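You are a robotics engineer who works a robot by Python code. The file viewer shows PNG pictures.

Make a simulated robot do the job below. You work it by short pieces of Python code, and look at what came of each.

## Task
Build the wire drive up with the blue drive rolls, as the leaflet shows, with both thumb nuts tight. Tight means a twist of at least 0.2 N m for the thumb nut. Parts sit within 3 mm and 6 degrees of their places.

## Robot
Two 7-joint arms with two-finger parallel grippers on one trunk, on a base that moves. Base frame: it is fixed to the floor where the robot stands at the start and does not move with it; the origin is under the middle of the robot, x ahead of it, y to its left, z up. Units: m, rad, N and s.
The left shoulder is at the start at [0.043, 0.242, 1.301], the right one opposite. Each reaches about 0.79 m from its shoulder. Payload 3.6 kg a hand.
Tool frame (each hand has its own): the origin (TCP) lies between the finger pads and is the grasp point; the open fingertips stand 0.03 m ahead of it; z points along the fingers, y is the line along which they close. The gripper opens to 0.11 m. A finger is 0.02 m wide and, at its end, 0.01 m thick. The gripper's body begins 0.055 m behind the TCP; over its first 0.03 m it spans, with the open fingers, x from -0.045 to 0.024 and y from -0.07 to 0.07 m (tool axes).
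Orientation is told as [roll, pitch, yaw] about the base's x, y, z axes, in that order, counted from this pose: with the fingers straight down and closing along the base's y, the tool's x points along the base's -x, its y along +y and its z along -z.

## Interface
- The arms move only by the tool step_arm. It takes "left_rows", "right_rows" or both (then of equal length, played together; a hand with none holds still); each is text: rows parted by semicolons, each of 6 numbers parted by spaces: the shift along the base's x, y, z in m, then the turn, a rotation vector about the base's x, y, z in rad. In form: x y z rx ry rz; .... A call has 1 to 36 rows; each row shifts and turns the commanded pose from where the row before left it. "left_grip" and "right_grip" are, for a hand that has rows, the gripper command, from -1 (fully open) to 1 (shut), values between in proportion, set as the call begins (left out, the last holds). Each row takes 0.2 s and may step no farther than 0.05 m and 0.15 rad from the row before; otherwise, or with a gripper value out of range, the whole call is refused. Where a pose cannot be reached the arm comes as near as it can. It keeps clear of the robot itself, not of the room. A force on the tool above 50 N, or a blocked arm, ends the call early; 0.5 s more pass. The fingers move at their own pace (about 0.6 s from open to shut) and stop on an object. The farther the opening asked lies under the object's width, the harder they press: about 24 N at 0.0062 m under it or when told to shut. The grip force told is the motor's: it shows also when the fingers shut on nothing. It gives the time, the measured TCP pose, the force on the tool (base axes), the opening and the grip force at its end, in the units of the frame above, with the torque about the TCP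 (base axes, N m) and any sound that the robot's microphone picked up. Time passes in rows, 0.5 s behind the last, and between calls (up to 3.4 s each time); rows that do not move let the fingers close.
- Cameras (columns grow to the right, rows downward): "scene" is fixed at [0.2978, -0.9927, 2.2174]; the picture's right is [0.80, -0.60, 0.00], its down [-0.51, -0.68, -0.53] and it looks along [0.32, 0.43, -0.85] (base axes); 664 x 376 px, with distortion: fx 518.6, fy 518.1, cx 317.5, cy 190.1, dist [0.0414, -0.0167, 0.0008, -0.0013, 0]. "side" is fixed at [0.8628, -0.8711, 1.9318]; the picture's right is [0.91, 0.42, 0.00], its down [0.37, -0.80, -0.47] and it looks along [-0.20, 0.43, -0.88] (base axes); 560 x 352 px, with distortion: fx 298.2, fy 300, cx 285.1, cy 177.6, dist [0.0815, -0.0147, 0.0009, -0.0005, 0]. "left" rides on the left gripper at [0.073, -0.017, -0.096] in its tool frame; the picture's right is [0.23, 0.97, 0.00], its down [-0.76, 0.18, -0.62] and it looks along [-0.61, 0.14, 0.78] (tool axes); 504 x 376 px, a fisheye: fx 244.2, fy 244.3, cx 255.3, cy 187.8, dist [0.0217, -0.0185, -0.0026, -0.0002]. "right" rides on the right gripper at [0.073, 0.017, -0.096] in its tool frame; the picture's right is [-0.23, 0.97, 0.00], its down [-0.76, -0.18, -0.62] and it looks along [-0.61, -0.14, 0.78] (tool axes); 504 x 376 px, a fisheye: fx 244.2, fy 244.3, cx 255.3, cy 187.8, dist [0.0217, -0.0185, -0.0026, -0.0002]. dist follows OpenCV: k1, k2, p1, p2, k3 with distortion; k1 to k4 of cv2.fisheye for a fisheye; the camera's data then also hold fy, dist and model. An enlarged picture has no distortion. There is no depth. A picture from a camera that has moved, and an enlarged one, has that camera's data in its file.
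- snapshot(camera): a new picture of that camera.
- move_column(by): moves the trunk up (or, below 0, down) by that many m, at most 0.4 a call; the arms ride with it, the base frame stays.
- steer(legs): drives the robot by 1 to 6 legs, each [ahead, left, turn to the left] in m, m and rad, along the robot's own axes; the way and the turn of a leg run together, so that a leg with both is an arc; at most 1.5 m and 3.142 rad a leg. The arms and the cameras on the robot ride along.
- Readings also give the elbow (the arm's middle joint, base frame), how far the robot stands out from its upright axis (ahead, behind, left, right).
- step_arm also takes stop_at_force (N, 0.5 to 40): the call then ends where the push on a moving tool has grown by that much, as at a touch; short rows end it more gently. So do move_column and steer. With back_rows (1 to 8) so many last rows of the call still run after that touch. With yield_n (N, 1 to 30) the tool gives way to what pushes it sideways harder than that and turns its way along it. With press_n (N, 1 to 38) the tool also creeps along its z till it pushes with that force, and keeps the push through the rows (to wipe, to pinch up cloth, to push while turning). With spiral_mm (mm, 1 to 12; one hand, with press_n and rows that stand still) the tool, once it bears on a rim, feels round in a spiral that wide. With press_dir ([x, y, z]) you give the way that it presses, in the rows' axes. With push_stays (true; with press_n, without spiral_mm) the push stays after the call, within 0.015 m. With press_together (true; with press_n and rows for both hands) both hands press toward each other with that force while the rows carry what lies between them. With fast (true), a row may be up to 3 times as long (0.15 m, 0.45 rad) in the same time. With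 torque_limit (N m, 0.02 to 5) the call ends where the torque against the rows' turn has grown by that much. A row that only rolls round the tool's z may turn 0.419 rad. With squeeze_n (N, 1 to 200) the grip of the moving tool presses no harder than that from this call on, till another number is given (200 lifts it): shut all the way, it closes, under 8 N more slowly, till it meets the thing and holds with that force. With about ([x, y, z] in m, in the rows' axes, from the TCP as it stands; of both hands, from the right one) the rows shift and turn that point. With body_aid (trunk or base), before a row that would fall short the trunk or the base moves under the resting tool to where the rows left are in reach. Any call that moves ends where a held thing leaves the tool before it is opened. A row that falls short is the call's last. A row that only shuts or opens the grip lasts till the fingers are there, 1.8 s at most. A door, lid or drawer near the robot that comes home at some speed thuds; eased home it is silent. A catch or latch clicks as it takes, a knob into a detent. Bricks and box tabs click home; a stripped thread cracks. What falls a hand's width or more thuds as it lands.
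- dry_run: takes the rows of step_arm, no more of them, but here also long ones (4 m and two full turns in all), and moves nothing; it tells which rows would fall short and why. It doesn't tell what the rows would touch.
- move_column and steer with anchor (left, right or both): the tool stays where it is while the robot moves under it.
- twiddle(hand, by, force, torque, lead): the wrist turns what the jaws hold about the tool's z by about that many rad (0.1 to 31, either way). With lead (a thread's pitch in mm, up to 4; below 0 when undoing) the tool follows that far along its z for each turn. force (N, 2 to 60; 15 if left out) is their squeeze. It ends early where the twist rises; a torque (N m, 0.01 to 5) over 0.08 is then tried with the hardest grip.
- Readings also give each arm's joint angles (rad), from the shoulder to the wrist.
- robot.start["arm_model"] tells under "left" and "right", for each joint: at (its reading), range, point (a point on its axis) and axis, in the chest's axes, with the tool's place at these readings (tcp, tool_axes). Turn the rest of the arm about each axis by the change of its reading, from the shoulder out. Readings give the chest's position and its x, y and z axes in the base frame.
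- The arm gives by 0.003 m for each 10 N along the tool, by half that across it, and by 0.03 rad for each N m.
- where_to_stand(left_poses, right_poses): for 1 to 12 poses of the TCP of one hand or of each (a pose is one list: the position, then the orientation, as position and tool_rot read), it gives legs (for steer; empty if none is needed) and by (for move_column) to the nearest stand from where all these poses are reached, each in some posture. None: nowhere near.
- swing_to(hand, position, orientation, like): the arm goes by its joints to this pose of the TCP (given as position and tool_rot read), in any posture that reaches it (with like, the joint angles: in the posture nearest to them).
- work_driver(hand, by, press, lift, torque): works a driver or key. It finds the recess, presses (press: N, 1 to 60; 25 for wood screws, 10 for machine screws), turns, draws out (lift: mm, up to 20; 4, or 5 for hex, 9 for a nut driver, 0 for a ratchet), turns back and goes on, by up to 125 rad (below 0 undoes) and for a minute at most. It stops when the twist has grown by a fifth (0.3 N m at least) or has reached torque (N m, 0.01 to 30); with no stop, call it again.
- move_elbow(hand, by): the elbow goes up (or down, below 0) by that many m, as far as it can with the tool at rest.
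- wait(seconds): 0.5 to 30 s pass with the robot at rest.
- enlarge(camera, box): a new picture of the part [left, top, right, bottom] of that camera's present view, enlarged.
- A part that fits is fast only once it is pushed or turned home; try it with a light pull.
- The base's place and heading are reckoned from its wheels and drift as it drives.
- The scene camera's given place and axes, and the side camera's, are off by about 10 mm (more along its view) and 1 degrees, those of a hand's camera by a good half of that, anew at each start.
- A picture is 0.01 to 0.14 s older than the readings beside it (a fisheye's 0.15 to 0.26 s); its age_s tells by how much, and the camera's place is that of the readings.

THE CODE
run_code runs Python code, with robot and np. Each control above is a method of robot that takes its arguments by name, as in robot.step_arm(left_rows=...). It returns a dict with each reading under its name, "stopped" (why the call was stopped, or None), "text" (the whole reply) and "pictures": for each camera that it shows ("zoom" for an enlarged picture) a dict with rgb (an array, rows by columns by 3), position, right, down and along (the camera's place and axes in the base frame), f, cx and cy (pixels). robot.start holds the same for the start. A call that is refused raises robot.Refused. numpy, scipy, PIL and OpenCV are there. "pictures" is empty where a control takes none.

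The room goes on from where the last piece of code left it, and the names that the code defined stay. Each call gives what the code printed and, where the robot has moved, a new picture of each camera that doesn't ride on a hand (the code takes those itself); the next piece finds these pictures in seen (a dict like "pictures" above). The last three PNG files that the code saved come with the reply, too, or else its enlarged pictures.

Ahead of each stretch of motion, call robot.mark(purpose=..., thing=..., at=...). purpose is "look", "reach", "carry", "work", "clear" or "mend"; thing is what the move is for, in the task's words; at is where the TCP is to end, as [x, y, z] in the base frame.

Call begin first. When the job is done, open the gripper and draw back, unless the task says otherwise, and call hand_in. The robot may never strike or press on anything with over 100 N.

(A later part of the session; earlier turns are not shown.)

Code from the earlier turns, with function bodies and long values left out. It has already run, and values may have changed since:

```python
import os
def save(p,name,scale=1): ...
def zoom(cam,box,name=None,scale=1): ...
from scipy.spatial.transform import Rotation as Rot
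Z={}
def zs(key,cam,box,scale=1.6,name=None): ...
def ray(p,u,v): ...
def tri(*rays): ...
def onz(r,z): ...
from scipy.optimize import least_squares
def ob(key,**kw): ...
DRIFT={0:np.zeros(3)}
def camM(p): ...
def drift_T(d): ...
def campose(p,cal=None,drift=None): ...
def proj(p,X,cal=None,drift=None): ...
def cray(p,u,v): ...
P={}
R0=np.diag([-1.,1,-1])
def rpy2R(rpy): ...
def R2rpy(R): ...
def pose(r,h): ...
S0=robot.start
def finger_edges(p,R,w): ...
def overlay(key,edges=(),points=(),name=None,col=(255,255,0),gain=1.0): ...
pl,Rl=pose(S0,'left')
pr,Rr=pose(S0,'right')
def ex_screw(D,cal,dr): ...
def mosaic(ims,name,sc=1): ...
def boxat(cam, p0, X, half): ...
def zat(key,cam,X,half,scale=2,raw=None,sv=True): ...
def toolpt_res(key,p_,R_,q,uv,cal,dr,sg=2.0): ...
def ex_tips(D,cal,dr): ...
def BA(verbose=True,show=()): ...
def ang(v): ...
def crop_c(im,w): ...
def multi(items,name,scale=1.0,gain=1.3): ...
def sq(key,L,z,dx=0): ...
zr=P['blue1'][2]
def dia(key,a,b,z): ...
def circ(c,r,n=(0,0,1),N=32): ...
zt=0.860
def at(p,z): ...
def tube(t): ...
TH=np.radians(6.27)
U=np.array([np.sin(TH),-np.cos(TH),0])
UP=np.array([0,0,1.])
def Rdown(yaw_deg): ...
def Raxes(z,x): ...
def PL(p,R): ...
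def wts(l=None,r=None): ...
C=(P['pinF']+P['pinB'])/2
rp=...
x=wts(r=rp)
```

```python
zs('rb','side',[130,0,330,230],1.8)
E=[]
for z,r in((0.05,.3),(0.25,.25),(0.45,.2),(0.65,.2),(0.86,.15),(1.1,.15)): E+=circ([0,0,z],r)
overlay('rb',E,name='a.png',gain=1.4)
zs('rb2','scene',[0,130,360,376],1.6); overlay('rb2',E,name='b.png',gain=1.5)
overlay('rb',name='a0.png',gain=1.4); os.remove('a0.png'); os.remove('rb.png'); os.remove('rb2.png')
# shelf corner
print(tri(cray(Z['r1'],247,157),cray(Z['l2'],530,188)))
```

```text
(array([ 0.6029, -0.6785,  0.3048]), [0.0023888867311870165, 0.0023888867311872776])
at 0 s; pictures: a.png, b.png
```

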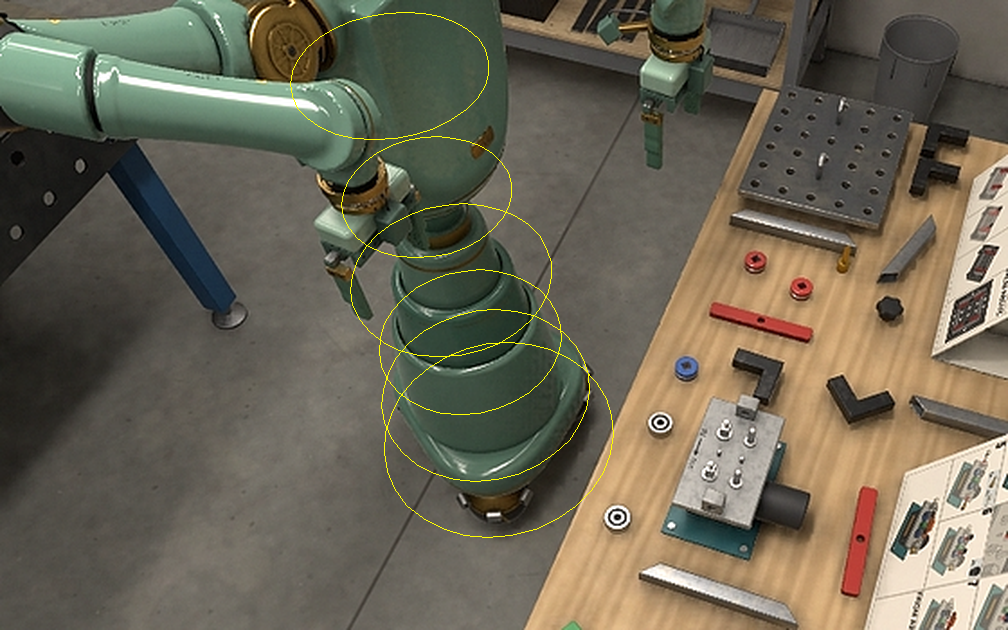

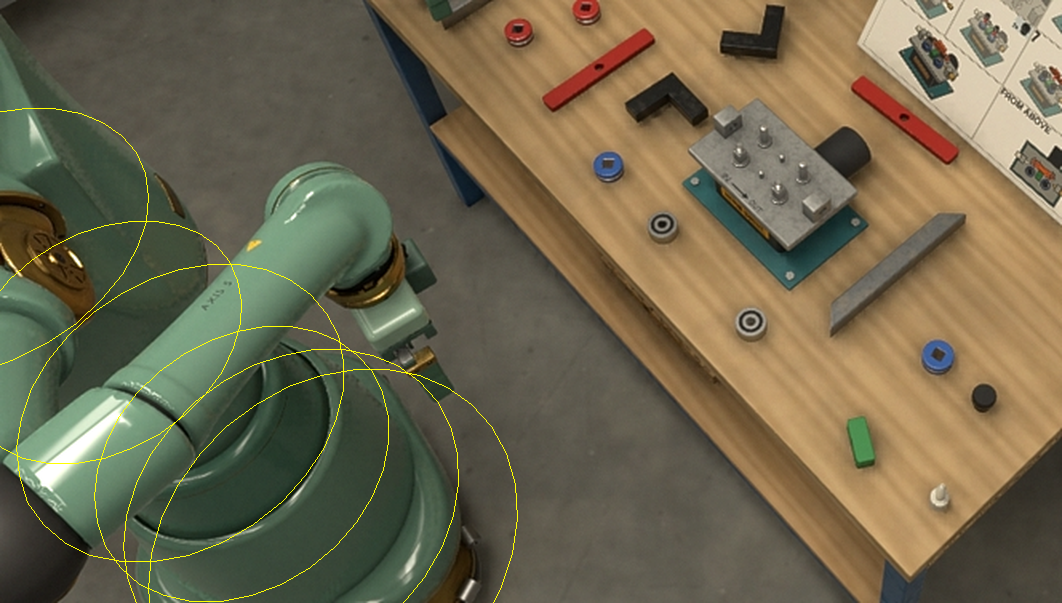

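```python
AM=robot.start['arm_model']
def fk(h,q,chest):
    m=AM[h]; R=np.eye(3); t=np.zeros(3); pts_=[]
    for i in range(7):
        a=np.array(m['axis'][i]);p=np.array(m['point'][i]); pts_.append(R@p+t)
        Ri=Rot.from_rotvec(a/np.linalg.norm(a)*(q[i]-m['at'][i])).as_matrix()
        t=t+R@(p-Ri@p); R=R@Ri
    cp,cR=chest
    return cp+cR@(R@np.array(m['tcp'])+t), cR@R@np.array(m['tool_axes']).T, [cp+cR@x for x in pts_]
def chest_of(r): return np.array(r['chest position'],float),np.array(r['chest axes'],float).T
ch0=chest_of(S0)
for h in('left','right'):
    p,R,J=fk(h,S0[h+'_joint angles'],ch0); print(p,R2rpy(R),J[3],S0[h+'_elbow'])
def ik(h,p,R,q0,chest,w=0.02):
    rg=np.array(AM[h]['range']); q0=np.clip(q0,rg[:,0]+.011,rg[:,1]-.011)
    def f(q):
        a,b,_=fk(h,q,chest); return np.r_[(a-p)*10,Rot.from_matrix(b@R.T).as_rotvec()*2,(q-q0)*w]
    s=least_squares(f,q0,bounds=(rg[:,0]+.01,rg[:,1]-.01),max_nfev=40); return s.x,np.linalg.norm(s.fun[:3])/10,np.linalg.norm(s.fun[3:6])/2
def simpath(h,poses,q,chest,n=6,lab=None):
    p0,R_,_=fk(h,q,chest); q=np.array(q,float)
    for j,(p,R) in enumerate(poses):
        rv=Rot.from_matrix(R@R_.T).as_rotvec(); worst=(0,0)
        for s in np.linspace(0,1,n+1)[1:]:
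            q,e1,e2=ik(h,p0+(p-p0)*s,Rot.from_rotvec(rv*s).as_matrix()@R_,q,chest); worst=max(worst,(e1,e2))
        print(lab[j] if lab else j,np.round(q,2),'err %.4f %.3f'%worst,'elbow',np.round(fk(h,q,chest)[2][3],2)); p0,R_=p,R
    return q
def tube_pick_R(hdir,beta=60):
    b=np.radians(beta); hd=np.array(hdir,float); return Raxes(np.sin(b)*hd-np.cos(b)*UP,np.cos(b)*hd+np.sin(b)*UP)
def tube_ins_R(a,beta=60):
    b=np.radians(beta); return Raxes(-np.sin(b)*UP-np.cos(b)*a,-np.cos(b)*UP+np.sin(b)*a)
chA=(ch0[0]+[.25,-.36,0],ch0[1])
hd=lambda d:np.array([np.cos(np.radians(d)),np.sin(np.radians(d)),0])
def tubeTCP(tp,R): return at(tp,.872)-R[:,2]*.027
Rw=tube_pick_R(hd(-60)); Rb=tube_pick_R(hd(96))
rs=[('green',at(P['green'],.895),Rdown(-23.7)),('C',at(C,.98),Rdown(-83.7)),('blue2',at(P['blue2'],.895),Rdown(-105.3)),('shOUT',at(P['shaftOUT'],.985),Rdown(-118.7)),('bear2',at(P['bear2'],.895),Rdown(-60)),('axOUT',at(P['axleOUT'],.985),Rdown(-32.7)),
('white',tubeTCP(P['wtip'],Rw),Rw),('IN',at(C,.96)-U*.14-tube_ins_R(U)[:,2]*.027,tube_ins_R(U)),('nut1',at(P['nut1'],.9),Rdown(-150)),('shIN',at(P['shaftIN'],1.01),Rdown(-120))]
ls=[('blue1',at(P['blue1'],.895),Rdown(-4.3)),('shIN',at(P['shaftIN'],.985),Rdown(-48.7)),('bear1',at(P['bear1'],.895),Rdown(-90)),('axIN',at(P['axleIN'],.985),Rdown(-134.7)),
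('brass',tubeTCP(P['btip'],Rb),Rb),('OUT',at(C,.96)+U*.14-tube_ins_R(-U)[:,2]*.027,tube_ins_R(-U))]
simpath('right',[a[1:] for a in rs],S0['right_joint angles'],chA,lab=[a[0] for a in rs])
simpath('left',[a[1:] for a in ls],S0['left_joint angles'],chA,lab=[a[0] for a in ls])
```

```text
[0.4739 0.001  1.1827] [-0.0004 -0.0005 -0.001 ] [0.3534 0.2612 1.3327] [0.354, 0.2595, 1.3325]
[ 0.2806 -0.3822  1.1906] [-0.0005 -0.002  -0.0013] [ 0.0338 -0.5188  1.4473] [0.0361, -0.519, 1.4481]
green [-1.14  2.56  0.3   2.03 -1.96  0.5  -1.45] err 0.0334 0.065 elbow [ 0.55 -0.77  1.37]
C [-1.14  2.56  0.9   2.05 -1.76  0.69 -0.46] err 0.1630 0.437 elbow [ 0.55 -0.75  1.38]
blue2 [-1.14  2.56  0.44  1.78 -1.54  0.53 -0.5 ] err 0.1416 0.382 elbow [ 0.55 -0.76  1.37]
shOUT [-1.14  2.56  0.88  2.06 -1.77  0.74  0.14] err 0.1335 0.380 elbow [ 0.55 -0.76  1.38]
bear2 [-1.14  2.56  0.59  2.22 -2.04  0.6  -0.61] err 0.1288 0.357 elbow [ 0.55 -0.76  1.38]
axOUT [-1.14  2.56  0.88  1.99 -1.73  0.72 -1.43] err 0.1455 0.406 elbow [ 0.55 -0.76  1.38]
white [-1.14  2.56  0.1   2.12 -2.85  0.98 -2.99] err 0.1277 0.432 elbow [ 0.55 -0.77  1.37]
IN [-1.14  2.56  0.89  2.15 -2.01  0.25 -2.99] err 0.2333 0.355 elbow [ 0.55 -0.76  1.38]
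nut1 [-1.14  2.56  0.25  1.24 -2.85 -1.32 -2.99] err 0.1821 0.451 elbow [ 0.55 -0.77  1.37]
shIN [-1.14  2.56  0.84  1.64 -2.85 -1.31 -2.99] err 0.2194 1.175 elbow [ 0.55 -0.76  1.38]
blue1 [ 0.99  0.88 -1.58  2.06  1.43 -1.59  1.66] err 0.0000 0.000 elbow [0.47 0.1  1.17]
shIN [ 1.27  0.42 -1.49  1.66  1.82 -1.85  0.97] err 0.0000 0.000 elbow [ 0.57 -0.02  1.2 ]
bear1 [ 1.01  0.53 -1.59  1.92  1.49 -1.75  0.4 ] err 0.0000 0.000 elbow [0.52 0.02 1.14]
axIN [ 1.24  0.37 -1.41  1.49  1.81 -1.89 -0.65] err 0.0000 0.000 elbow [ 0.57 -0.03  1.19]
brass [ 1.11  0.6  -1.78  0.94  1.28 -1.96 -0.11] err 0.0000 0.000 elbow [0.53 0.03 1.16]
OUT [ 1.08  0.15 -1.26  1.35  1.57 -1.36 -0.02] err 0.0000 0.000 elbow [ 0.56 -0.1   1.14]
at 0 s; pictures: none, as the robot has not moved
```

```python
def rows_between(poses):
    out=[]
    for (p0,Ra),(p1,Rb_) in zip(poses[:-1],poses[1:]): out.append(np.r_[p1-p0,Rot.from_matrix(Rb_@Ra.T).as_rotvec()])
    return out
def txt(rows): return '; '.join(' '.join('%.5f'%v for v in r) for r in rows)
off=np.array([.25,-.36,0])
for n in (1,2,4,6,8):
    x=robot.dry_run(right_rows=txt(rows_between([(pr,Rr)]+[(a[1]-off,a[2]) for a in rs[:n]]))); print(n,x['text'])
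x=robot.dry_run(left_rows=txt(rows_between([(pl,Rl)]+[(a[1]-off,a[2]) for a in ls]))); print(x['text'],x.keys())
```

```text
1 right hand would fall short: row 1 (row 1: joint 1, 2 at its end (1 is at the shoulder); short by 0.034 m and 0.035 rad; another posture of the arm reaches the last pose; with body_aid the robot looks for a place from which the rows are in reach)
2 right hand would fall short: row 1, 2 (row 1: joint 1, 2 at its end (1 is at the shoulder); short by 0.034 m and 0.035 rad; the last pose is in reach with the trunk moved by 0.1 m; with body_aid the robot looks for a place from which the rows are in reach)
4 right hand would fall short: row 1, 2, 3, 4 (row 1: joint 1, 2 at its end (1 is at the shoulder); short by 0.034 m and 0.035 rad; the last pose is in reach with the trunk moved by 0.05 m; with body_aid the robot looks for a place from which the rows are in reach)
6 right hand would fall short: row 1, 2, 3, 4, 5, 6 (row 1: joint 1, 2 at its end (1 is at the shoulder); short by 0.034 m and 0.035 rad; the last pose is in reach with the trunk moved by 0.05 m; with body_aid the robot looks for a place from which the rows are in reach)
8 right hand would fall short: row 1, 2, 3, 4, 5, 6, 7, 8 (row 1: joint 1, 2 at its end (1 is at the shoulder); short by 0.034 m and 0.035 rad; the last pose is in reach with the trunk moved by 0.05 m; with body_aid the robot looks for a place from which the rows are in reach)
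every row is in reach dict_keys(['stopped', 'text', 'every row is in reach', 'pictures'])
at 0 s; pictures: scene, side
```

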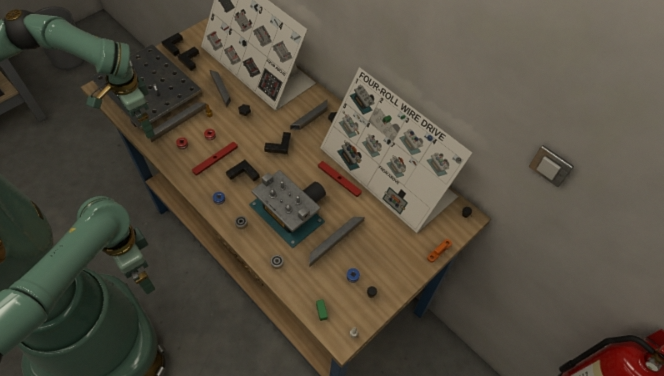

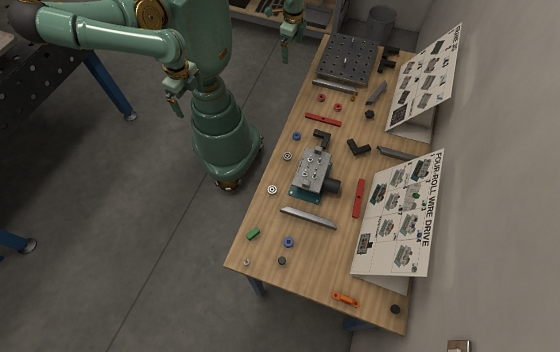

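```python
rng=np.random.default_rng(0)
def allik(h,p,R,chest,n=30):
    rg=np.array(AM[h]['range']); out=[]
    for i in range(n):
        q,e1,e2=ik(h,p,R,rng.uniform(rg[:,0],rg[:,1]),chest,w=0.002)
        if e1<1e-3 and e2<5e-3: out.append(q)
    return out
pg=at(P['green'],1.0)
for q in allik('right',pg,Rdown(-23.7),chA,40): print(np.round(q,2),np.round(fk('right',q,chA)[2][3],2))
q0,e1,e2=ik('right',pg,Rdown(-23.7),np.array([1.0,.88,1.58,2.06,-1.43,1.59,-1.5]),chA); print(q0,e1,e2,fk('right',q0,chA)[2][3])
simpath('right',[a[1:] for a in rs],q0,chA,lab=[a[0] for a in rs])
qs=np.array(S0['right_joint angles'])
for s in np.linspace(0,1,7):
    p,R,J=fk('right',qs+(q0-qs)*s,chA); print(np.round(p,3),np.round(R2rpy(R),2),np.round(J[3],2))
```

```text
[-0.93  2.56  0.36  2.13  1.8  -0.72  1.82] [ 0.53 -0.77  1.42]
[ 0.94  1.01 -1.15  2.13 -2.6   1.96 -2.33] [ 0.44 -0.85  1.19]
[ 1.21  1.05 -1.46  2.13 -2.43  1.76 -2.18] [ 0.46 -0.86  1.23]
[ 1.85  0.95 -2.24  2.13 -2.09  1.28 -1.9 ] [ 0.49 -0.84  1.33]
[ 1.18  1.05 -1.42  2.13  1.8  -1.79  2.05] [ 0.46 -0.86  1.23]
[ 0.42  0.65 -0.43  2.13  2.13 -2.84  2.45] [ 0.41 -0.78  1.07]
[ 0.56  0.82 -0.64  2.13  1.93 -2.42  2.23] [ 0.42 -0.82  1.11]
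[ 0.8   0.97 -0.96  2.13  1.85 -2.1   2.13] [ 0.44 -0.84  1.17]
[-0.93  2.56  0.36  2.13  1.8  -0.72  1.82] [ 0.53 -0.77  1.42]
[ 0.98  1.02 -1.19  2.13 -2.57  1.93 -2.31] [ 0.45 -0.85  1.2 ]
[-1.14  2.28  0.71  2.13  1.77 -1.12  1.92] [ 0.5  -0.82  1.36]
[-0.93  2.56  0.36  2.13 -1.72  0.72 -1.69] [ 0.53 -0.77  1.42]
[ 1.11  1.04 -1.34  2.13  1.81 -1.83  2.06] [ 0.45 -0.86  1.22]
[ 0.87  0.99 -1.06  2.13  1.83 -2.02  2.11] [ 0.44 -0.85  1.18]
[ 0.91  1.   -1.11  2.13  1.83 -1.99  2.1 ] [ 0.44 -0.85  1.19]
[-0.93  2.56  0.36  2.13 -1.72  0.72 -1.69] [ 0.53 -0.77  1.42]
[ 2.0801 -0.3914  2.5556  2.0604  1.2416  0.9809  1.8722] 0.031510583430512114 0.14936772080007038 [ 0.5684 -0.4973  1.4068]
green [ 1.76 -0.39  2.56  1.86  1.5   0.88  1.85] err 0.0253 0.120 elbow [ 0.59 -0.5   1.31]
C [ 1.63 -0.39  2.56  1.07  1.12  1.56  2.99] err 0.1301 0.865 elbow [ 0.59 -0.5   1.28]
blue2 [ 1.72 -0.39  2.56  1.67  1.83  0.85  2.99] err 0.1178 0.758 elbow [ 0.59 -0.5   1.3 ]
shOUT [ 1.74 -0.39  2.56  1.6   1.39  1.64  2.99] err 0.1553 0.901 elbow [ 0.59 -0.5   1.31]
bear2 [ 1.53 -0.39  2.56  1.25  0.97  1.32  2.99] err 0.1445 0.820 elbow [ 0.58 -0.5   1.25]
axOUT [ 0.71 -0.39 -0.32  1.25  1.9   2.7   2.99] err 0.1107 0.559 elbow [ 0.49 -0.47  1.09]
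white [-0.02  0.32 -0.46  1.82  1.73  1.91  0.92] err 0.0112 0.042 elbow [ 0.29 -0.69  1.  ]
IN [ 0.63 -0.39 -0.56  1.27  2.85  1.98  1.58] err 0.0249 0.088 elbow [ 0.46 -0.47  1.08]
nut1 [ 0.61  0.36 -0.32  1.32  2.85  2.18 -1.09] err 0.0000 0.000 elbow [ 0.47 -0.7   1.06]
shIN [ 0.92 -0.23 -0.9   1.25  2.71  2.51 -1.03] err 0.0000 0.000 elbow [ 0.53 -0.51  1.12]
[ 0.531 -0.742  1.191] [-0. -0. -0.] [ 0.28 -0.88  1.45]
[ 0.533 -0.606  1.38 ] [ 0.88  0.02 -0.46] [ 0.3  -0.91  1.35]
[ 0.343 -0.614  1.53 ] [ 1.55  0.45 -0.03] [ 0.37 -0.9   1.26]
[ 0.145 -0.75   1.451] [1.69 0.6  0.75] [ 0.47 -0.85  1.23]
[ 0.166 -0.873  1.209] [1.   0.83 0.78] [ 0.56 -0.76  1.26]
[ 0.398 -0.842  1.024] [0.12 0.55 0.08] [ 0.6  -0.63  1.33]
[ 0.619 -0.648  0.998] [ 0.13  0.08 -0.41] [ 0.57 -0.5   1.41]
at 0 s; pictures: none, as the robot has not moved
```

```python
for q0 in ([1.21,1.05,-1.46,2.13,-2.43,1.76,-2.18],[1.11,1.04,-1.34,2.13,1.81,-1.83,2.06]):
    q0=np.array(q0); print('---')
    simpath('right',[a[1:] for a in rs],q0,chA,lab=[a[0] for a in rs])
    for s in np.linspace(0,1,7):
        p,R,J=fk('right',qs+(q0-qs)*s,chA); print(np.round(p,3),np.round(R2rpy(R),2),np.round(J[3],2))
```

```text
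---
green [ 1.    0.96 -1.52  1.94 -2.53  1.52 -2.12] err 0.0000 0.000 elbow [ 0.46 -0.84  1.18]
C [ 1.18 -0.02 -1.34  1.21 -2.72  1.97 -1.16] err 0.0000 0.000 elbow [ 0.58 -0.57  1.17]
blue2 [ 0.94  0.59 -1.15  1.37 -2.66  1.75 -1.15] err 0.0000 0.000 elbow [ 0.51 -0.75  1.13]
shOUT [ 1.11  0.1  -1.26  1.41 -2.85  2.11 -0.6 ] err 0.0000 0.000 elbow [ 0.57 -0.61  1.15]
bear2 [ 0.99  0.44 -1.53  1.83 -2.76  1.8  -1.25] err 0.0000 0.000 elbow [ 0.53 -0.71  1.12]
axOUT [ 1.32  0.07 -1.51  1.21 -2.45  1.81 -2.  ] err 0.0000 0.000 elbow [ 0.59 -0.59  1.21]
white [ 1.5   0.35 -2.56  1.91 -2.85  1.78 -2.99] err 0.0619 0.847 elbow [ 0.58 -0.69  1.24]
IN [ 1.83 -0.28 -2.42  1.41 -1.57  0.17 -2.99] err 0.0574 0.575 elbow [ 0.59 -0.5   1.34]
nut1 [ 1.28  0.17 -2.56  0.04 -2.85 -1.98 -2.99] err 0.0407 0.246 elbow [ 0.58 -0.64  1.17]
shIN [ 1.75 -0.39 -2.56  0.64 -2.85 -1.69 -2.99] err 0.0495 0.488 elbow [ 0.58 -0.47  1.31]
[ 0.531 -0.742  1.191] [-0. -0. -0.] [ 0.28 -0.88  1.45]
[ 0.537 -0.754  1.155] [ 0.07 -0.   -0.18] [ 0.28 -0.9   1.39]
[ 0.548 -0.748  1.115] [ 0.13  0.03 -0.31] [ 0.3  -0.91  1.34]
[ 0.563 -0.725  1.076] [ 0.15  0.07 -0.39] [ 0.32 -0.91  1.29]
[ 0.58  -0.692  1.043] [ 0.13  0.09 -0.43] [ 0.36 -0.9   1.26]
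[ 0.598 -0.654  1.018] [ 0.08  0.07 -0.43] [ 0.41 -0.88  1.24]
[ 0.616 -0.618  1.001] [ 0.    0.   -0.42] [ 0.46 -0.86  1.23]
---
green [ 0.89  0.95 -1.38  1.94  1.49 -1.59  1.9 ] err 0.0000 0.000 elbow [ 0.45 -0.84  1.17]
C [ 1.73 -0.14 -2.21  1.21  2.26 -1.19  2.99] err 0.0001 0.001 elbow [ 0.6  -0.54  1.31]
blue2 [ 1.68  0.42 -2.47  1.37  2.09 -0.85  2.85] err 0.0000 0.000 elbow [ 0.59 -0.71  1.29]
shOUT [ 1.95 -0.15 -2.56  1.35  2.79 -0.83  2.99] err 0.0091 0.157 elbow [ 0.59 -0.54  1.37]
bear2 [ 1.79  0.01 -2.56  1.83  1.66 -0.67  2.99] err 0.0072 0.125 elbow [ 0.6  -0.59  1.33]
axOUT [ 1.73 -0.05 -2.19  1.21  2.25 -1.22  2.04] err 0.0000 0.000 elbow [ 0.6  -0.56  1.31]
white [ 1.43  0.43 -2.56  1.82  1.37 -2.09  0.56] err 0.0000 0.000 elbow [ 0.57 -0.72  1.22]
IN [ 1.25 -0.12 -1.52  1.06  1.8  -1.19 -0.26] err 0.0000 0.000 elbow [ 0.58 -0.54  1.19]
nut1 [ 1.1   0.74 -1.4   1.32  1.68 -1.54 -2.62] err 0.0000 0.000 elbow [ 0.51 -0.79  1.18]
shIN [ 1.35 -0.07 -1.52  1.25  1.88 -1.88 -2.28] err 0.0000 0.000 elbow [ 0.59 -0.55  1.22]
[ 0.531 -0.742  1.191] [-0. -0. -0.] [ 0.28 -0.88  1.45]
[ 0.578 -0.648  1.203] [ 0.64  0.37 -0.8 ] [ 0.28 -0.9   1.39]
[ 0.653 -0.621  1.254] [-0.02  1.3  -2.2 ] [ 0.3  -0.91  1.34]
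[ 0.726 -0.655  1.246] [-1.46  0.36  2.17] [ 0.32 -0.91  1.29]
[ 0.752 -0.674  1.154] [-1.01 -0.68  1.47] [ 0.36 -0.9   1.26]
[ 0.705 -0.647  1.049] [ 0.07 -0.58  0.14] [ 0.41 -0.88  1.23]
[ 0.616 -0.617  1.001] [ 0.    0.   -0.42] [ 0.45 -0.86  1.22]
at 0 s; pictures: none, as the robot has not moved
```

```python
rs=[('green',at(P['green'],.895),Rdown(-23.7)),('C',at(C,.98),Rdown(-83.7)),('blue2',at(P['blue2'],.895),Rdown(-105.3)),('shOUT',at(P['shaftOUT'],.985),Rdown(-118.7)),('bear2',at(P['bear2'],.895),Rdown(-165)),('axOUT',at(P['axleOUT'],.985),Rdown(-212.7)),
('white',tubeTCP(P['wtip'],Rw),Rw),('IN',at(C,.96)-U*.14-tube_ins_R(U)[:,2]*.027,tube_ins_R(U)),('nut1',at(P['nut1'],.9),Rdown(-200)),('shIN',at(P['shaftIN'],1.01),Rdown(-160))]
simpath('right',[a[1:] for a in rs],np.array([1.21,1.05,-1.46,2.13,-2.43,1.76,-2.18]),chA,lab=[a[0] for a in rs])
LAST={}
def note(r,keys=('position','tool_rot','contact_force','wrist_torque','grip_width','finger_force','joint angles'),hands=('left','right')):
    LAST.clear(); LAST.update(r)
    print('t',r.get('time'),'stopped:',r.get('stopped'))
    for h in hands: print(' ',h,*[r.get(h+'_'+k) for k in keys])
    known=set(S0.keys())
    for k,v in r.items():
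        if k not in known and k!='pictures': print('  +',k,v)
    return r
robot.mark(purpose='reach',thing='green wire guide',at=[0.614,-0.617,0.895])
r=robot.steer(legs=[[0.25,-0.36,0.0]]); print(r['text']); LAST.update(r)
```

```text
green [ 1.    0.96 -1.52  1.94 -2.53  1.52 -2.12] err 0.0000 0.000 elbow [ 0.46 -0.84  1.18]
C [ 1.18 -0.02 -1.34  1.21 -2.72  1.97 -1.16] err 0.0000 0.000 elbow [ 0.58 -0.57  1.17]
blue2 [ 0.94  0.59 -1.15  1.37 -2.66  1.75 -1.15] err 0.0000 0.000 elbow [ 0.51 -0.75  1.13]
shOUT [ 1.11  0.1  -1.26  1.41 -2.85  2.11 -0.6 ] err 0.0000 0.000 elbow [ 0.57 -0.61  1.15]
bear2 [ 0.91  0.44 -1.44  1.83 -2.85  1.88  0.5 ] err 0.0000 0.000 elbow [ 0.52 -0.71  1.11]
axOUT [ 1.14  0.03 -1.22  1.21 -2.85  2.06  0.93] err 0.0000 0.000 elbow [ 0.57 -0.58  1.16]
white [ 1.5   0.36 -2.56  1.74 -2.85  1.91  2.31] err 0.0138 0.165 elbow [ 0.58 -0.7   1.24]
IN [ 1.18 -0.13 -1.41  1.06 -2.13  1.28  2.18] err 0.0000 0.000 elbow [ 0.57 -0.53  1.17]
nut1 [ 1.33  0.73 -1.79  1.32 -2.06  1.31  0.62] err 0.0000 0.000 elbow [ 0.53 -0.79  1.22]
shIN [ 1.54 -0.08 -1.79  1.25 -2.07  1.6   0.52] err 0.0000 0.000 elbow [ 0.6  -0.55  1.27]
time: 3.5
left_position: [0.7314, -0.3602, 1.1809]
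left_tool_rot: [0.0, 0.001, 0.0]
left_contact_force: [-0.2, 0.2, 0.4]
left_wrist_torque: [-0.02, -0.03, -0.05]
left_grip_width: 0.1101
left_finger_force: 0.0
left_joint angles: [1.724, 0.154, -1.468, 1.384, 2.356, -2.105, 1.96]
left_elbow: [0.6121, -0.1007, 1.3336]
right_position: [0.536, -0.7427, 1.1895]
right_tool_rot: [0.0, 0.0, -0.001]
right_contact_force: [1.4, -0.2, 0.5]
right_wrist_torque: [0.0, 0.01, 0.02]
right_grip_width: 0.1101
right_finger_force: 0.0
right_joint angles: [0.316, 2.066, -0.206, 2.346, -1.62, 1.543, -2.99]
right_elbow: [0.2906, -0.8788, 1.4481]
trunk travel left (down, up): [-0.416, 0.347]
robot x, y, heading: [0.2539, -0.3598, -0.003]
stands out: [0.531, 0.31, 0.325, 0.597]
chest position: [0.2776, -0.3604, 1.3025]
chest axes: [[0.998, -0.0013, -0.064], [0.0013, 1.0, -0.0004], [0.064, 0.0003, 0.998]]
at 3 s; pictures: scene, side
```

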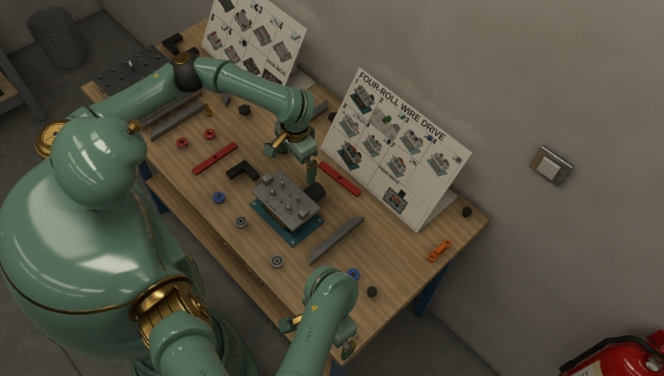

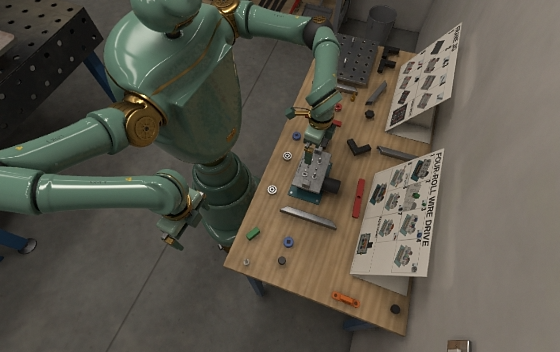

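```python
EPOCH=1; DRIFT[1]=np.zeros(3)
def show(key,names=(),edges=(),gain=1.3,name=None):
    pts_=[P[n] for n in names if n in P]
    im=overlay(key,edges,pts_,gain=gain,name=name or key+'.png')
    print(key,{n:tuple(int(round(v)) for v in proj(Z[key],P[n])) for n in names if n in P}); return im
DRV=['shaftIN','shaftOUT','axleIN','axleOUT','pinF','pinB']
zat('L1a','left',C,60,2,sv=False); show('L1a',DRV)
zat('L1b','left',(P['bear1']+P['bear2'])/2,75,2,sv=False); show('L1b',['bear1','bear2','boltINF','boltOUTF'])
zat('R1a','right',(P['green']+P['wtip'])/2,55,2,sv=False); show('R1a',['green','wtip'])
```

```text
L1a {'shaftIN': (677, 542), 'shaftOUT': (310, 492), 'axleIN': (618, 751), 'axleOUT': (279, 709), 'pinF': (475, 513), 'pinB': (439, 688)}
L1b {'bear1': (849, 254), 'bear2': (109, 90), 'boltINF': (823, 634), 'boltOUTF': (170, 538)}
R1a {'green': (668, 422), 'wtip': (238, 723)}
at 3 s; pictures: L1a.png, L1b.png, R1a.png
```

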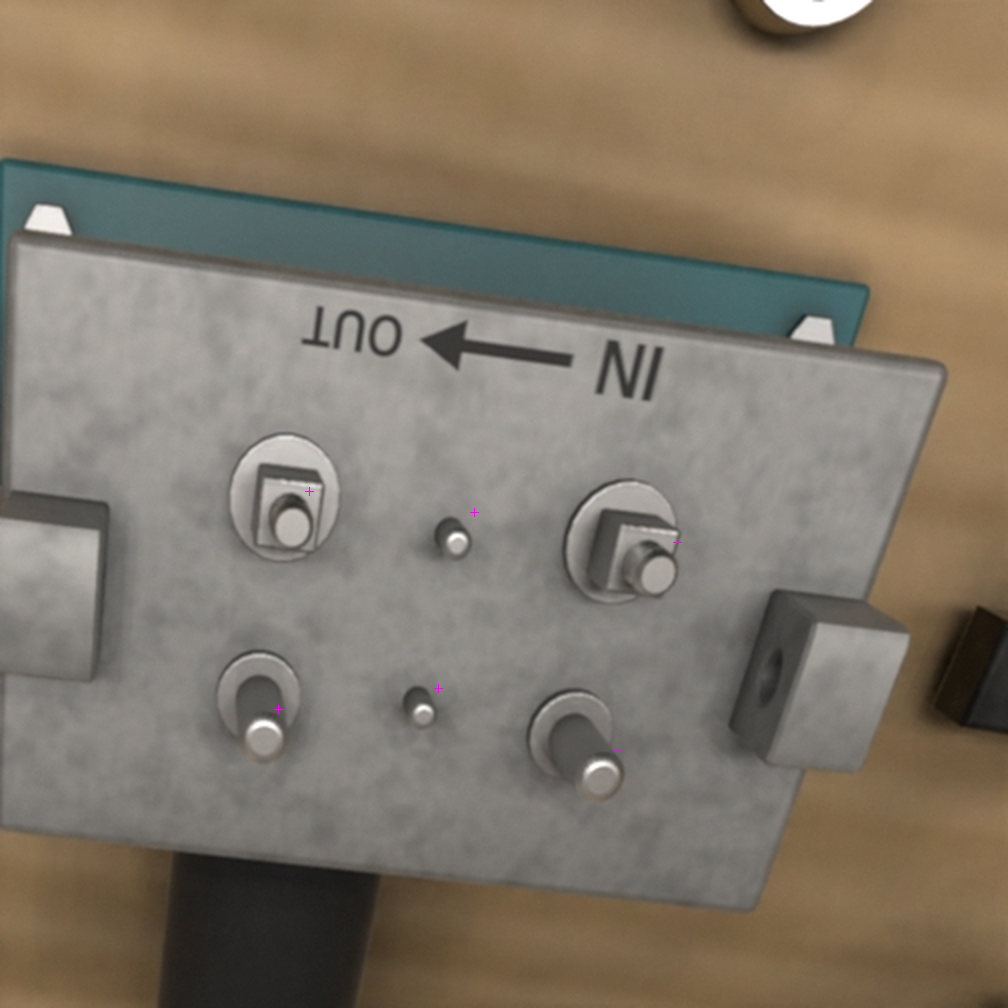

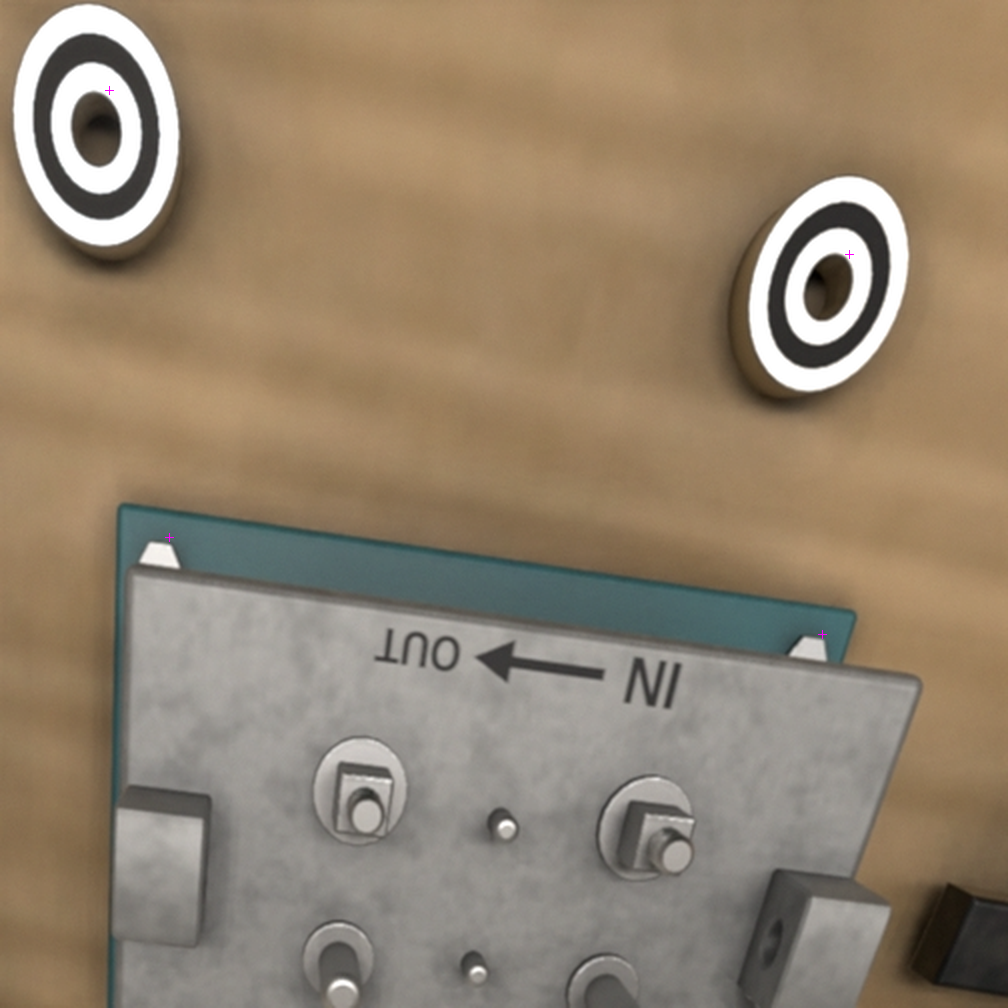

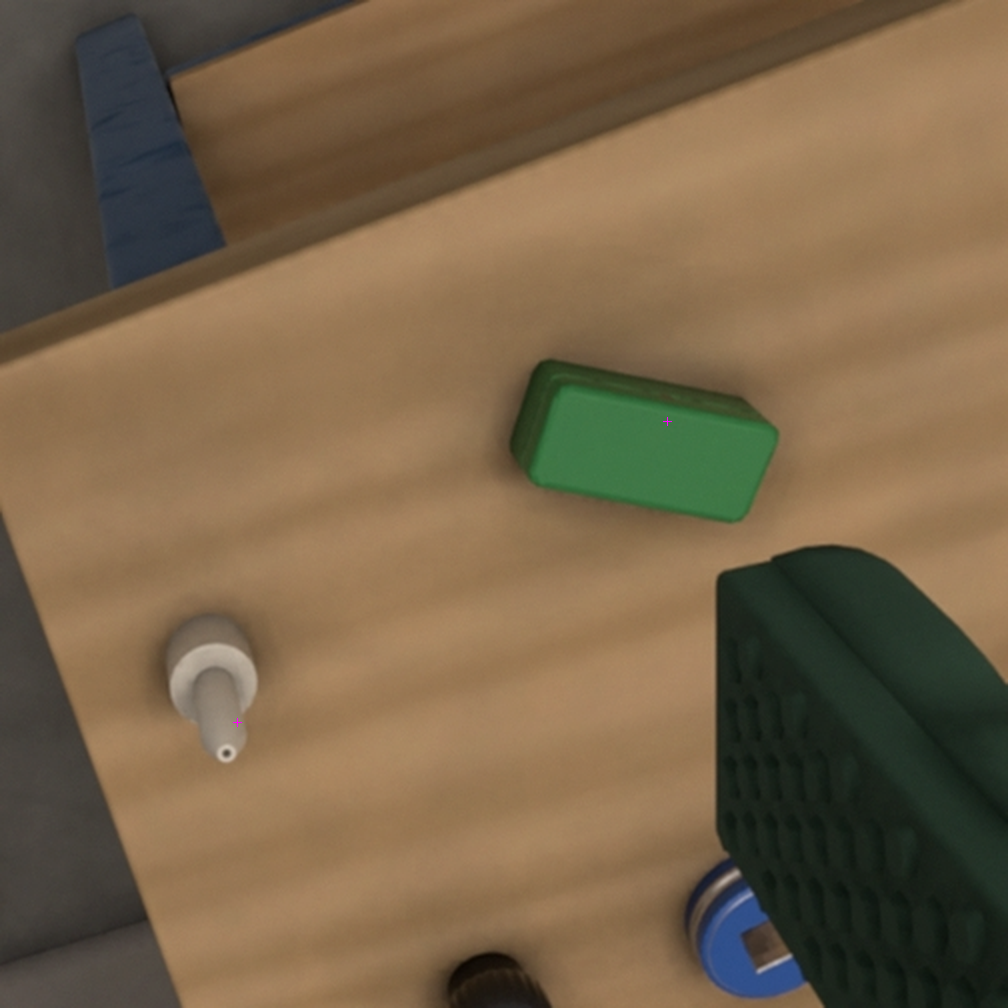

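```python
ob('L1a',shaftIN=(656,574),shaftOUT=(292,527),axleIN=(601,777),axleOUT=(264,738),pinF=(457,542),pinB=(423,714),colIN=(623,541),colOUT=(285,496),colaIN=(571,735),colaOUT=(259,696))
ob('L1b',bear2=(96,129),bear1=(828,287))
ob('R1a',wtip=(226,753),green=(653,451))
ob('grs',green=(409,238)); ob('grd',green=(1144-796,225))
BA(2,show=DRV+['colIN','colOUT','colaIN','colaOUT','green','wtip','bear1','bear2','blue1','blue2'])
zat('L1c','left',(P['shaftIN']+P['shaftOUT'])/2,30,2,sv=False)
def square(c,z,a,deg):
    q=[at(c,z)+a/np.sqrt(2)*hd(deg+45+90*i) for i in range(5)]; return list(zip(q[:-1],q[1:]))
E=[]
for n in('shaftIN','shaftOUT'): E+=square(P[n],.9648,.012,6.3)+square(P[n],.9478,.012,6.3)
overlay('L1c',E,name='a.png',gain=1.2); overlay('L1c',name='b.png',gain=1.2)
```

```text
cost 66.4 392
scene [-0.001  -0.01    0.0068  0.0041  0.0126 -0.0068] [0.002  0.002  0.0017 0.0013 0.0014 0.001 ]
side [ 0.0009  0.0015 -0.0067 -0.0029 -0.0019 -0.0106] [0.0021 0.0017 0.0016 0.0015 0.0019 0.001 ]
left [-0.002  -0.0012  0.005   0.004   0.0079  0.0038] [0.0002 0.0004 0.001  0.0016 0.001  0.0009]
right [ 0.0072  0.0033  0.0126 -0.0057  0.0042  0.0029] [0.0003 0.0004 0.001  0.0013 0.0014 0.0013]
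drift 1 [-0.0045  0.0013 -0.003 ]
axleIN [ 0.7279 -0.277   0.9767] [0.0006 0.0006 0.0011]
axleOUT [ 0.7355 -0.3446  0.9766] [0.0007 0.0006 0.0011]
bear1 [ 0.5846 -0.2634  0.8774] [0.0007 0.0005 0.0011]
bear2 [ 0.5982 -0.4311  0.8774] [0.0007 0.0006 0.0011]
blue1 [ 0.5766 -0.1515  0.8772] [0.0007 0.0005 0.0012]
blue2 [ 0.7455 -0.5909  0.8773] [0.0009 0.0008 0.0012]
colIN [ 0.6909 -0.2806  0.9467] [0.0007 0.0007 0.0012]
colOUT [ 0.6983 -0.3486  0.9467] [0.0007 0.0006 0.0012]
colaIN [ 0.728  -0.2769  0.9482] [0.0007 0.0006 0.0012]
colaOUT [ 0.7354 -0.3447  0.9481] [0.0007 0.0007 0.0012]
green [ 0.6146 -0.6184  0.8781] [0.0008 0.0008 0.0012]
pinB [ 0.7292 -0.3111  0.9556] [0.0007 0.0006 0.0011]
pinF [ 0.6972 -0.3146  0.9557] [0.0006 0.0006 0.0011]
shaftIN [ 0.691  -0.2812  0.9769] [0.0006 0.0006 0.0011]
shaftOUT [ 0.6985 -0.3488  0.9769] [0.0006 0.0006 0.0011]
wtip [ 0.6442 -0.7186  0.9143] [0.0008 0.0009 0.0012]
  res l2 axleOUT [-0.4251  2.5726]
  res s2 nut2 [ 0.41   -2.9209]
at 3 s; pictures: a.png, b.png
```

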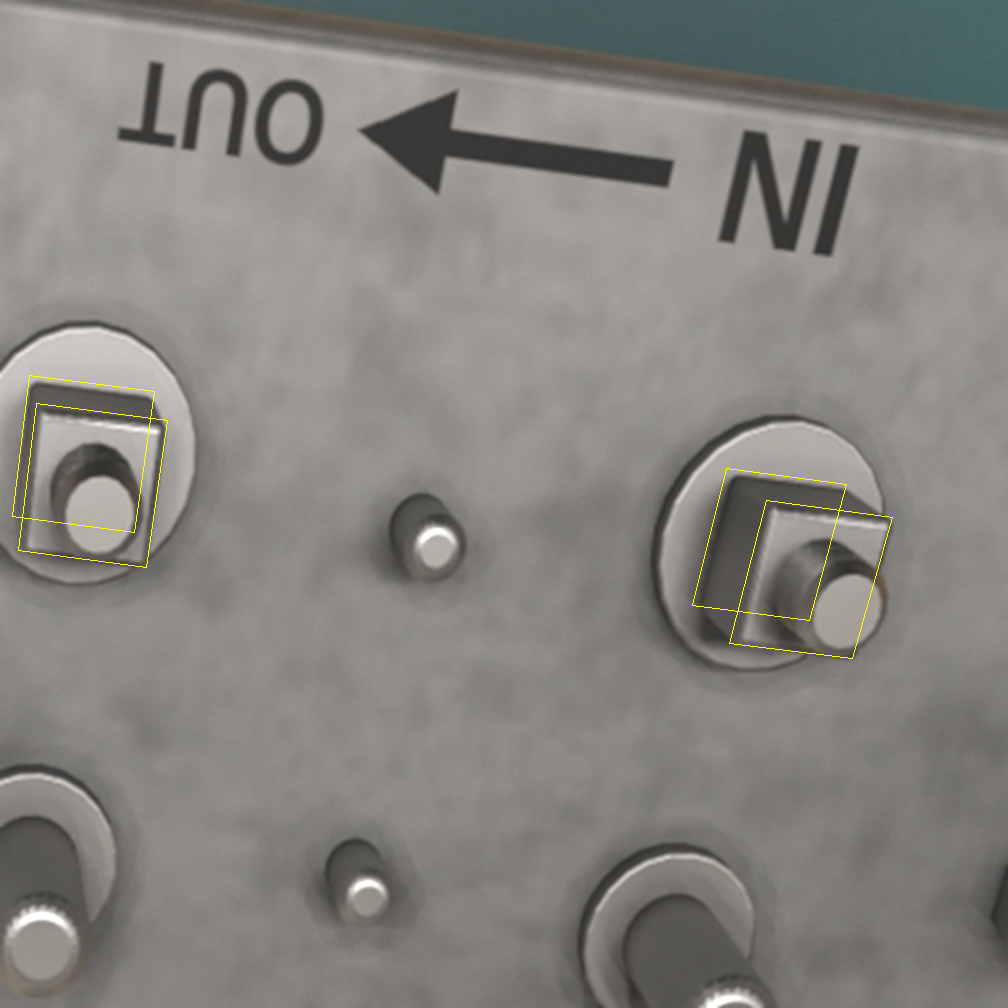

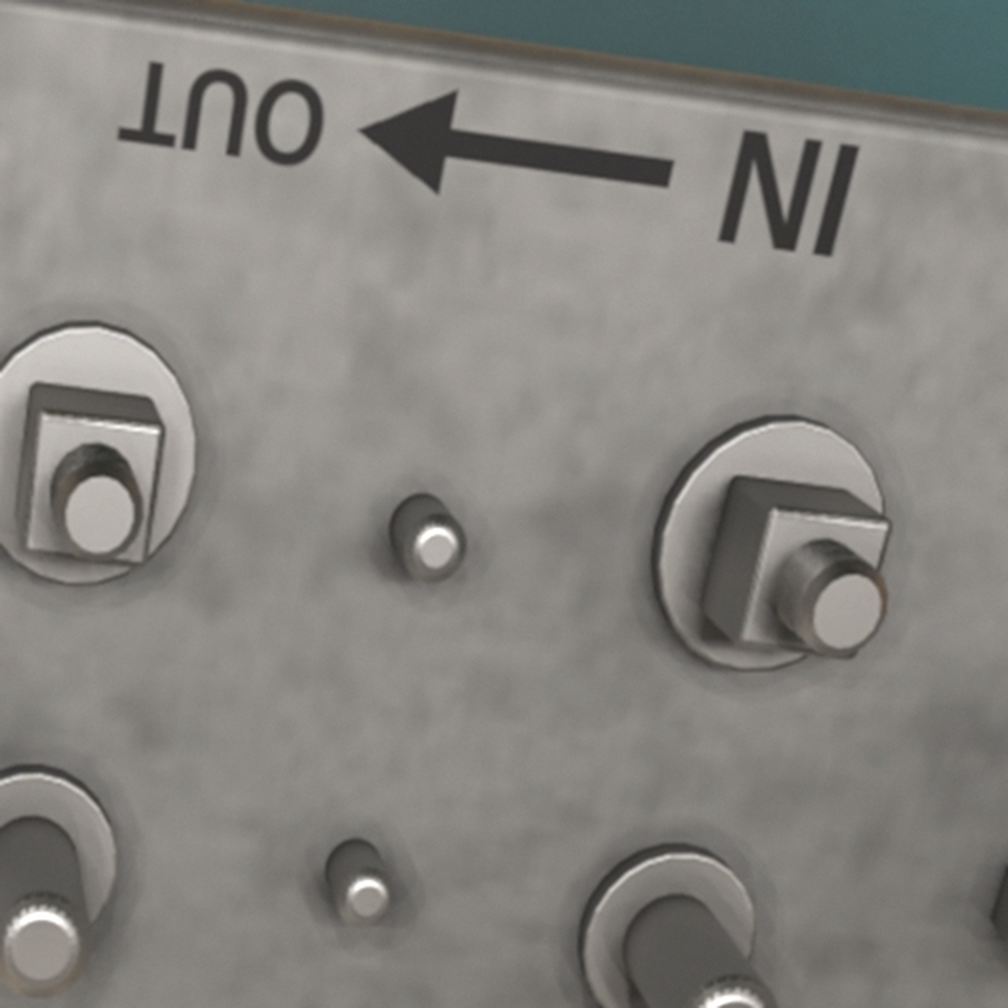

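```python
ob('l2',axleOUT=None); ob('s2',nut2=None); ob('d2',nut2=(793,379)); ob('s2',nut2=(662,115))
def w2r(p,R):
    Rd,t=drift_T(DRIFT[EPOCH]); return Rd.T@(np.asarray(p)-t),Rd.T@R
def r2w(p,R):
    Rd,t=drift_T(DRIFT[EPOCH]); return Rd@np.asarray(p)+t,Rd@R
def cur(h): return r2w(*pose(LAST,h))
def yaw(R): return np.degrees(R2rpy(R)[2])
def G(w): return float(np.clip(1-w/0.055,-1,1))
def curve(way,rad):
    # dense samples (p,R) along the waypoints, corners rounded
    ps=[np.asarray(a[0],float) for a in way]; Rs=[a[1] for a in way]
    rvs=[Rot.from_matrix(Rs[i+1]@Rs[i].T).as_rotvec() for i in range(len(way)-1)]
    L=[max(np.linalg.norm(ps[i+1]-ps[i]),np.linalg.norm(rvs[i])/3,1e-6) for i in range(len(rvs))]
    def seg(i,s): return ps[i]+(ps[i+1]-ps[i])*s,Rot.from_rotvec(rvs[i]*s).as_matrix()@Rs[i]
    def mix(a,b,s): return a[0]+(b[0]-a[0])*s,Rot.from_rotvec(Rot.from_matrix(b[1]@a[1].T).as_rotvec()*s).as_matrix()@a[1]
    out=[]; n=len(rvs)
    fa=[0 if i==0 else min(.45,rad/L[i]) for i in range(n)]; fb=[0 if i==n-1 else min(.45,rad/L[i]) for i in range(n)]
    for i in range(n):
        for s in np.linspace(fa[i],1-fb[i],25): out.append(seg(i,s))
        if i<n-1:
            a=seg(i,1-fb[i]); c=(ps[i+1],Rs[i+1]); b=seg(i+1,fa[i+1])
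            for s in np.linspace(0,1,14)[1:-1]: out.append(mix(mix(a,c,s),mix(c,b,s),s))
    return out,mix
def plan(h,way,v=0.042,w=0.135,rad=0.04,n=None,start=None,nmin=2):
    pts_,mix=curve([start or cur(h)]+list(way),rad)
    d=[0]+[max(np.linalg.norm(b[0]-a[0])/v,np.linalg.norm(Rot.from_matrix(b[1]@a[1].T).as_rotvec())/w,1e-9) for a,b in zip(pts_[:-1],pts_[1:])]
    S=np.cumsum(d); T=S[-1]
    def prof(n):
        k=np.arange(n)+.5; ramp=min(3.,n/2); x=np.minimum(1,np.minimum(k,n-k)/ramp); x=np.sin(x*np.pi/2); return x
    if n is None:
        n=nmin
        while prof(n).sum()<T*prof(n).max(): n+=1
    x=prof(n); ss=np.r_[0,np.cumsum(x)/x.sum()*T]
    poses=[]
    for s in ss:
        i=min(np.searchsorted(S,s,side='right')-1,len(S)-2); poses.append(w2r(*mix(pts_[i],pts_[i+1],min(1,(s-S[i])/(S[i+1]-S[i])))))
    return rows_between(poses)
def go(ways,grips={},dry=True,pad=0,kw={},**pk):
    rows={h:plan(h,w_,**pk) for h,w_ in ways.items()}; n=max(len(r) for r in rows.values())
    rows={h:(r if len(r)==n else plan(h,ways[h],n=n,**pk)) for h,r in rows.items()}
    rows={h:r+[np.zeros(6)]*pad for h,r in rows.items()}
    assert n+pad<=36,n
    a={h+'_rows':txt(r) for h,r in rows.items()}
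    if dry:
        x=robot.dry_run(**a)
        if 'every row is in reach' not in x['text'] or dry=='only': print('DRY',n,x['text']); return None
    for h,g in grips.items(): a[h+'_grip']=g
    r=robot.step_arm(**a,**kw); note(r,hands=list(ways))
    for h in ways:
        p,R=cur(h); print('  ',h,'rows',n,'err mm',np.round((p-ways[h][-1][0])*1000,1),'deg',np.round(np.degrees(Rot.from_matrix(R@ways[h][-1][1].T).as_rotvec()),2))
    return r
p,R=w2r(at(P['green'],.98),Rdown(-23.6))
r=robot.swing_to(hand='right',position=[float(v) for v in p],orientation=[float(v) for v in R2rpy(R)],like=[1.3,1.03,-1.6,2.1,-2.37,1.65,-2.1]); note(r)
print(cur('right')[0],yaw(cur('right')[1]),r['chest position'])
zat('R2a','right',P['green'],60,2,sv=False); show('R2a',['green'])
zat('R2b','right',(P['blue2']+P['nut1']+P['wtip'])/3,75,2,sv=False); show('R2b',['blue2','nut1','wtip'])
```

```text
t 6.0 stopped: None
  left [0.7303, -0.3602, 1.1822] [0.0, 0.003, 0.0] [-0.6, 0.3, 0.2] [-0.01, 0.01, 0.01] 0.1101 0.1 [1.719, 0.154, -1.466, 1.384, 2.353, -2.105, 1.958]
  right [0.6203, -0.6206, 0.9783] [0.0, -0.002, -0.412] [-0.7, 0.2, 0.6] [0.02, -0.01, -0.01] 0.1101 0.1 [1.264, 1.04, -1.597, 2.101, -2.405, 1.642, -2.126]
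[ 0.6148 -0.619   0.9783] -23.776286719048976 [0.2779, -0.3613, 1.3045]
R2a {'green': (524, 568)}
R2b {'blue2': (928, 353), 'nut1': (590, 598), 'wtip': (-146, 499)}
at 6 s; pictures: scene, side, R2a.png, R2b.png
```

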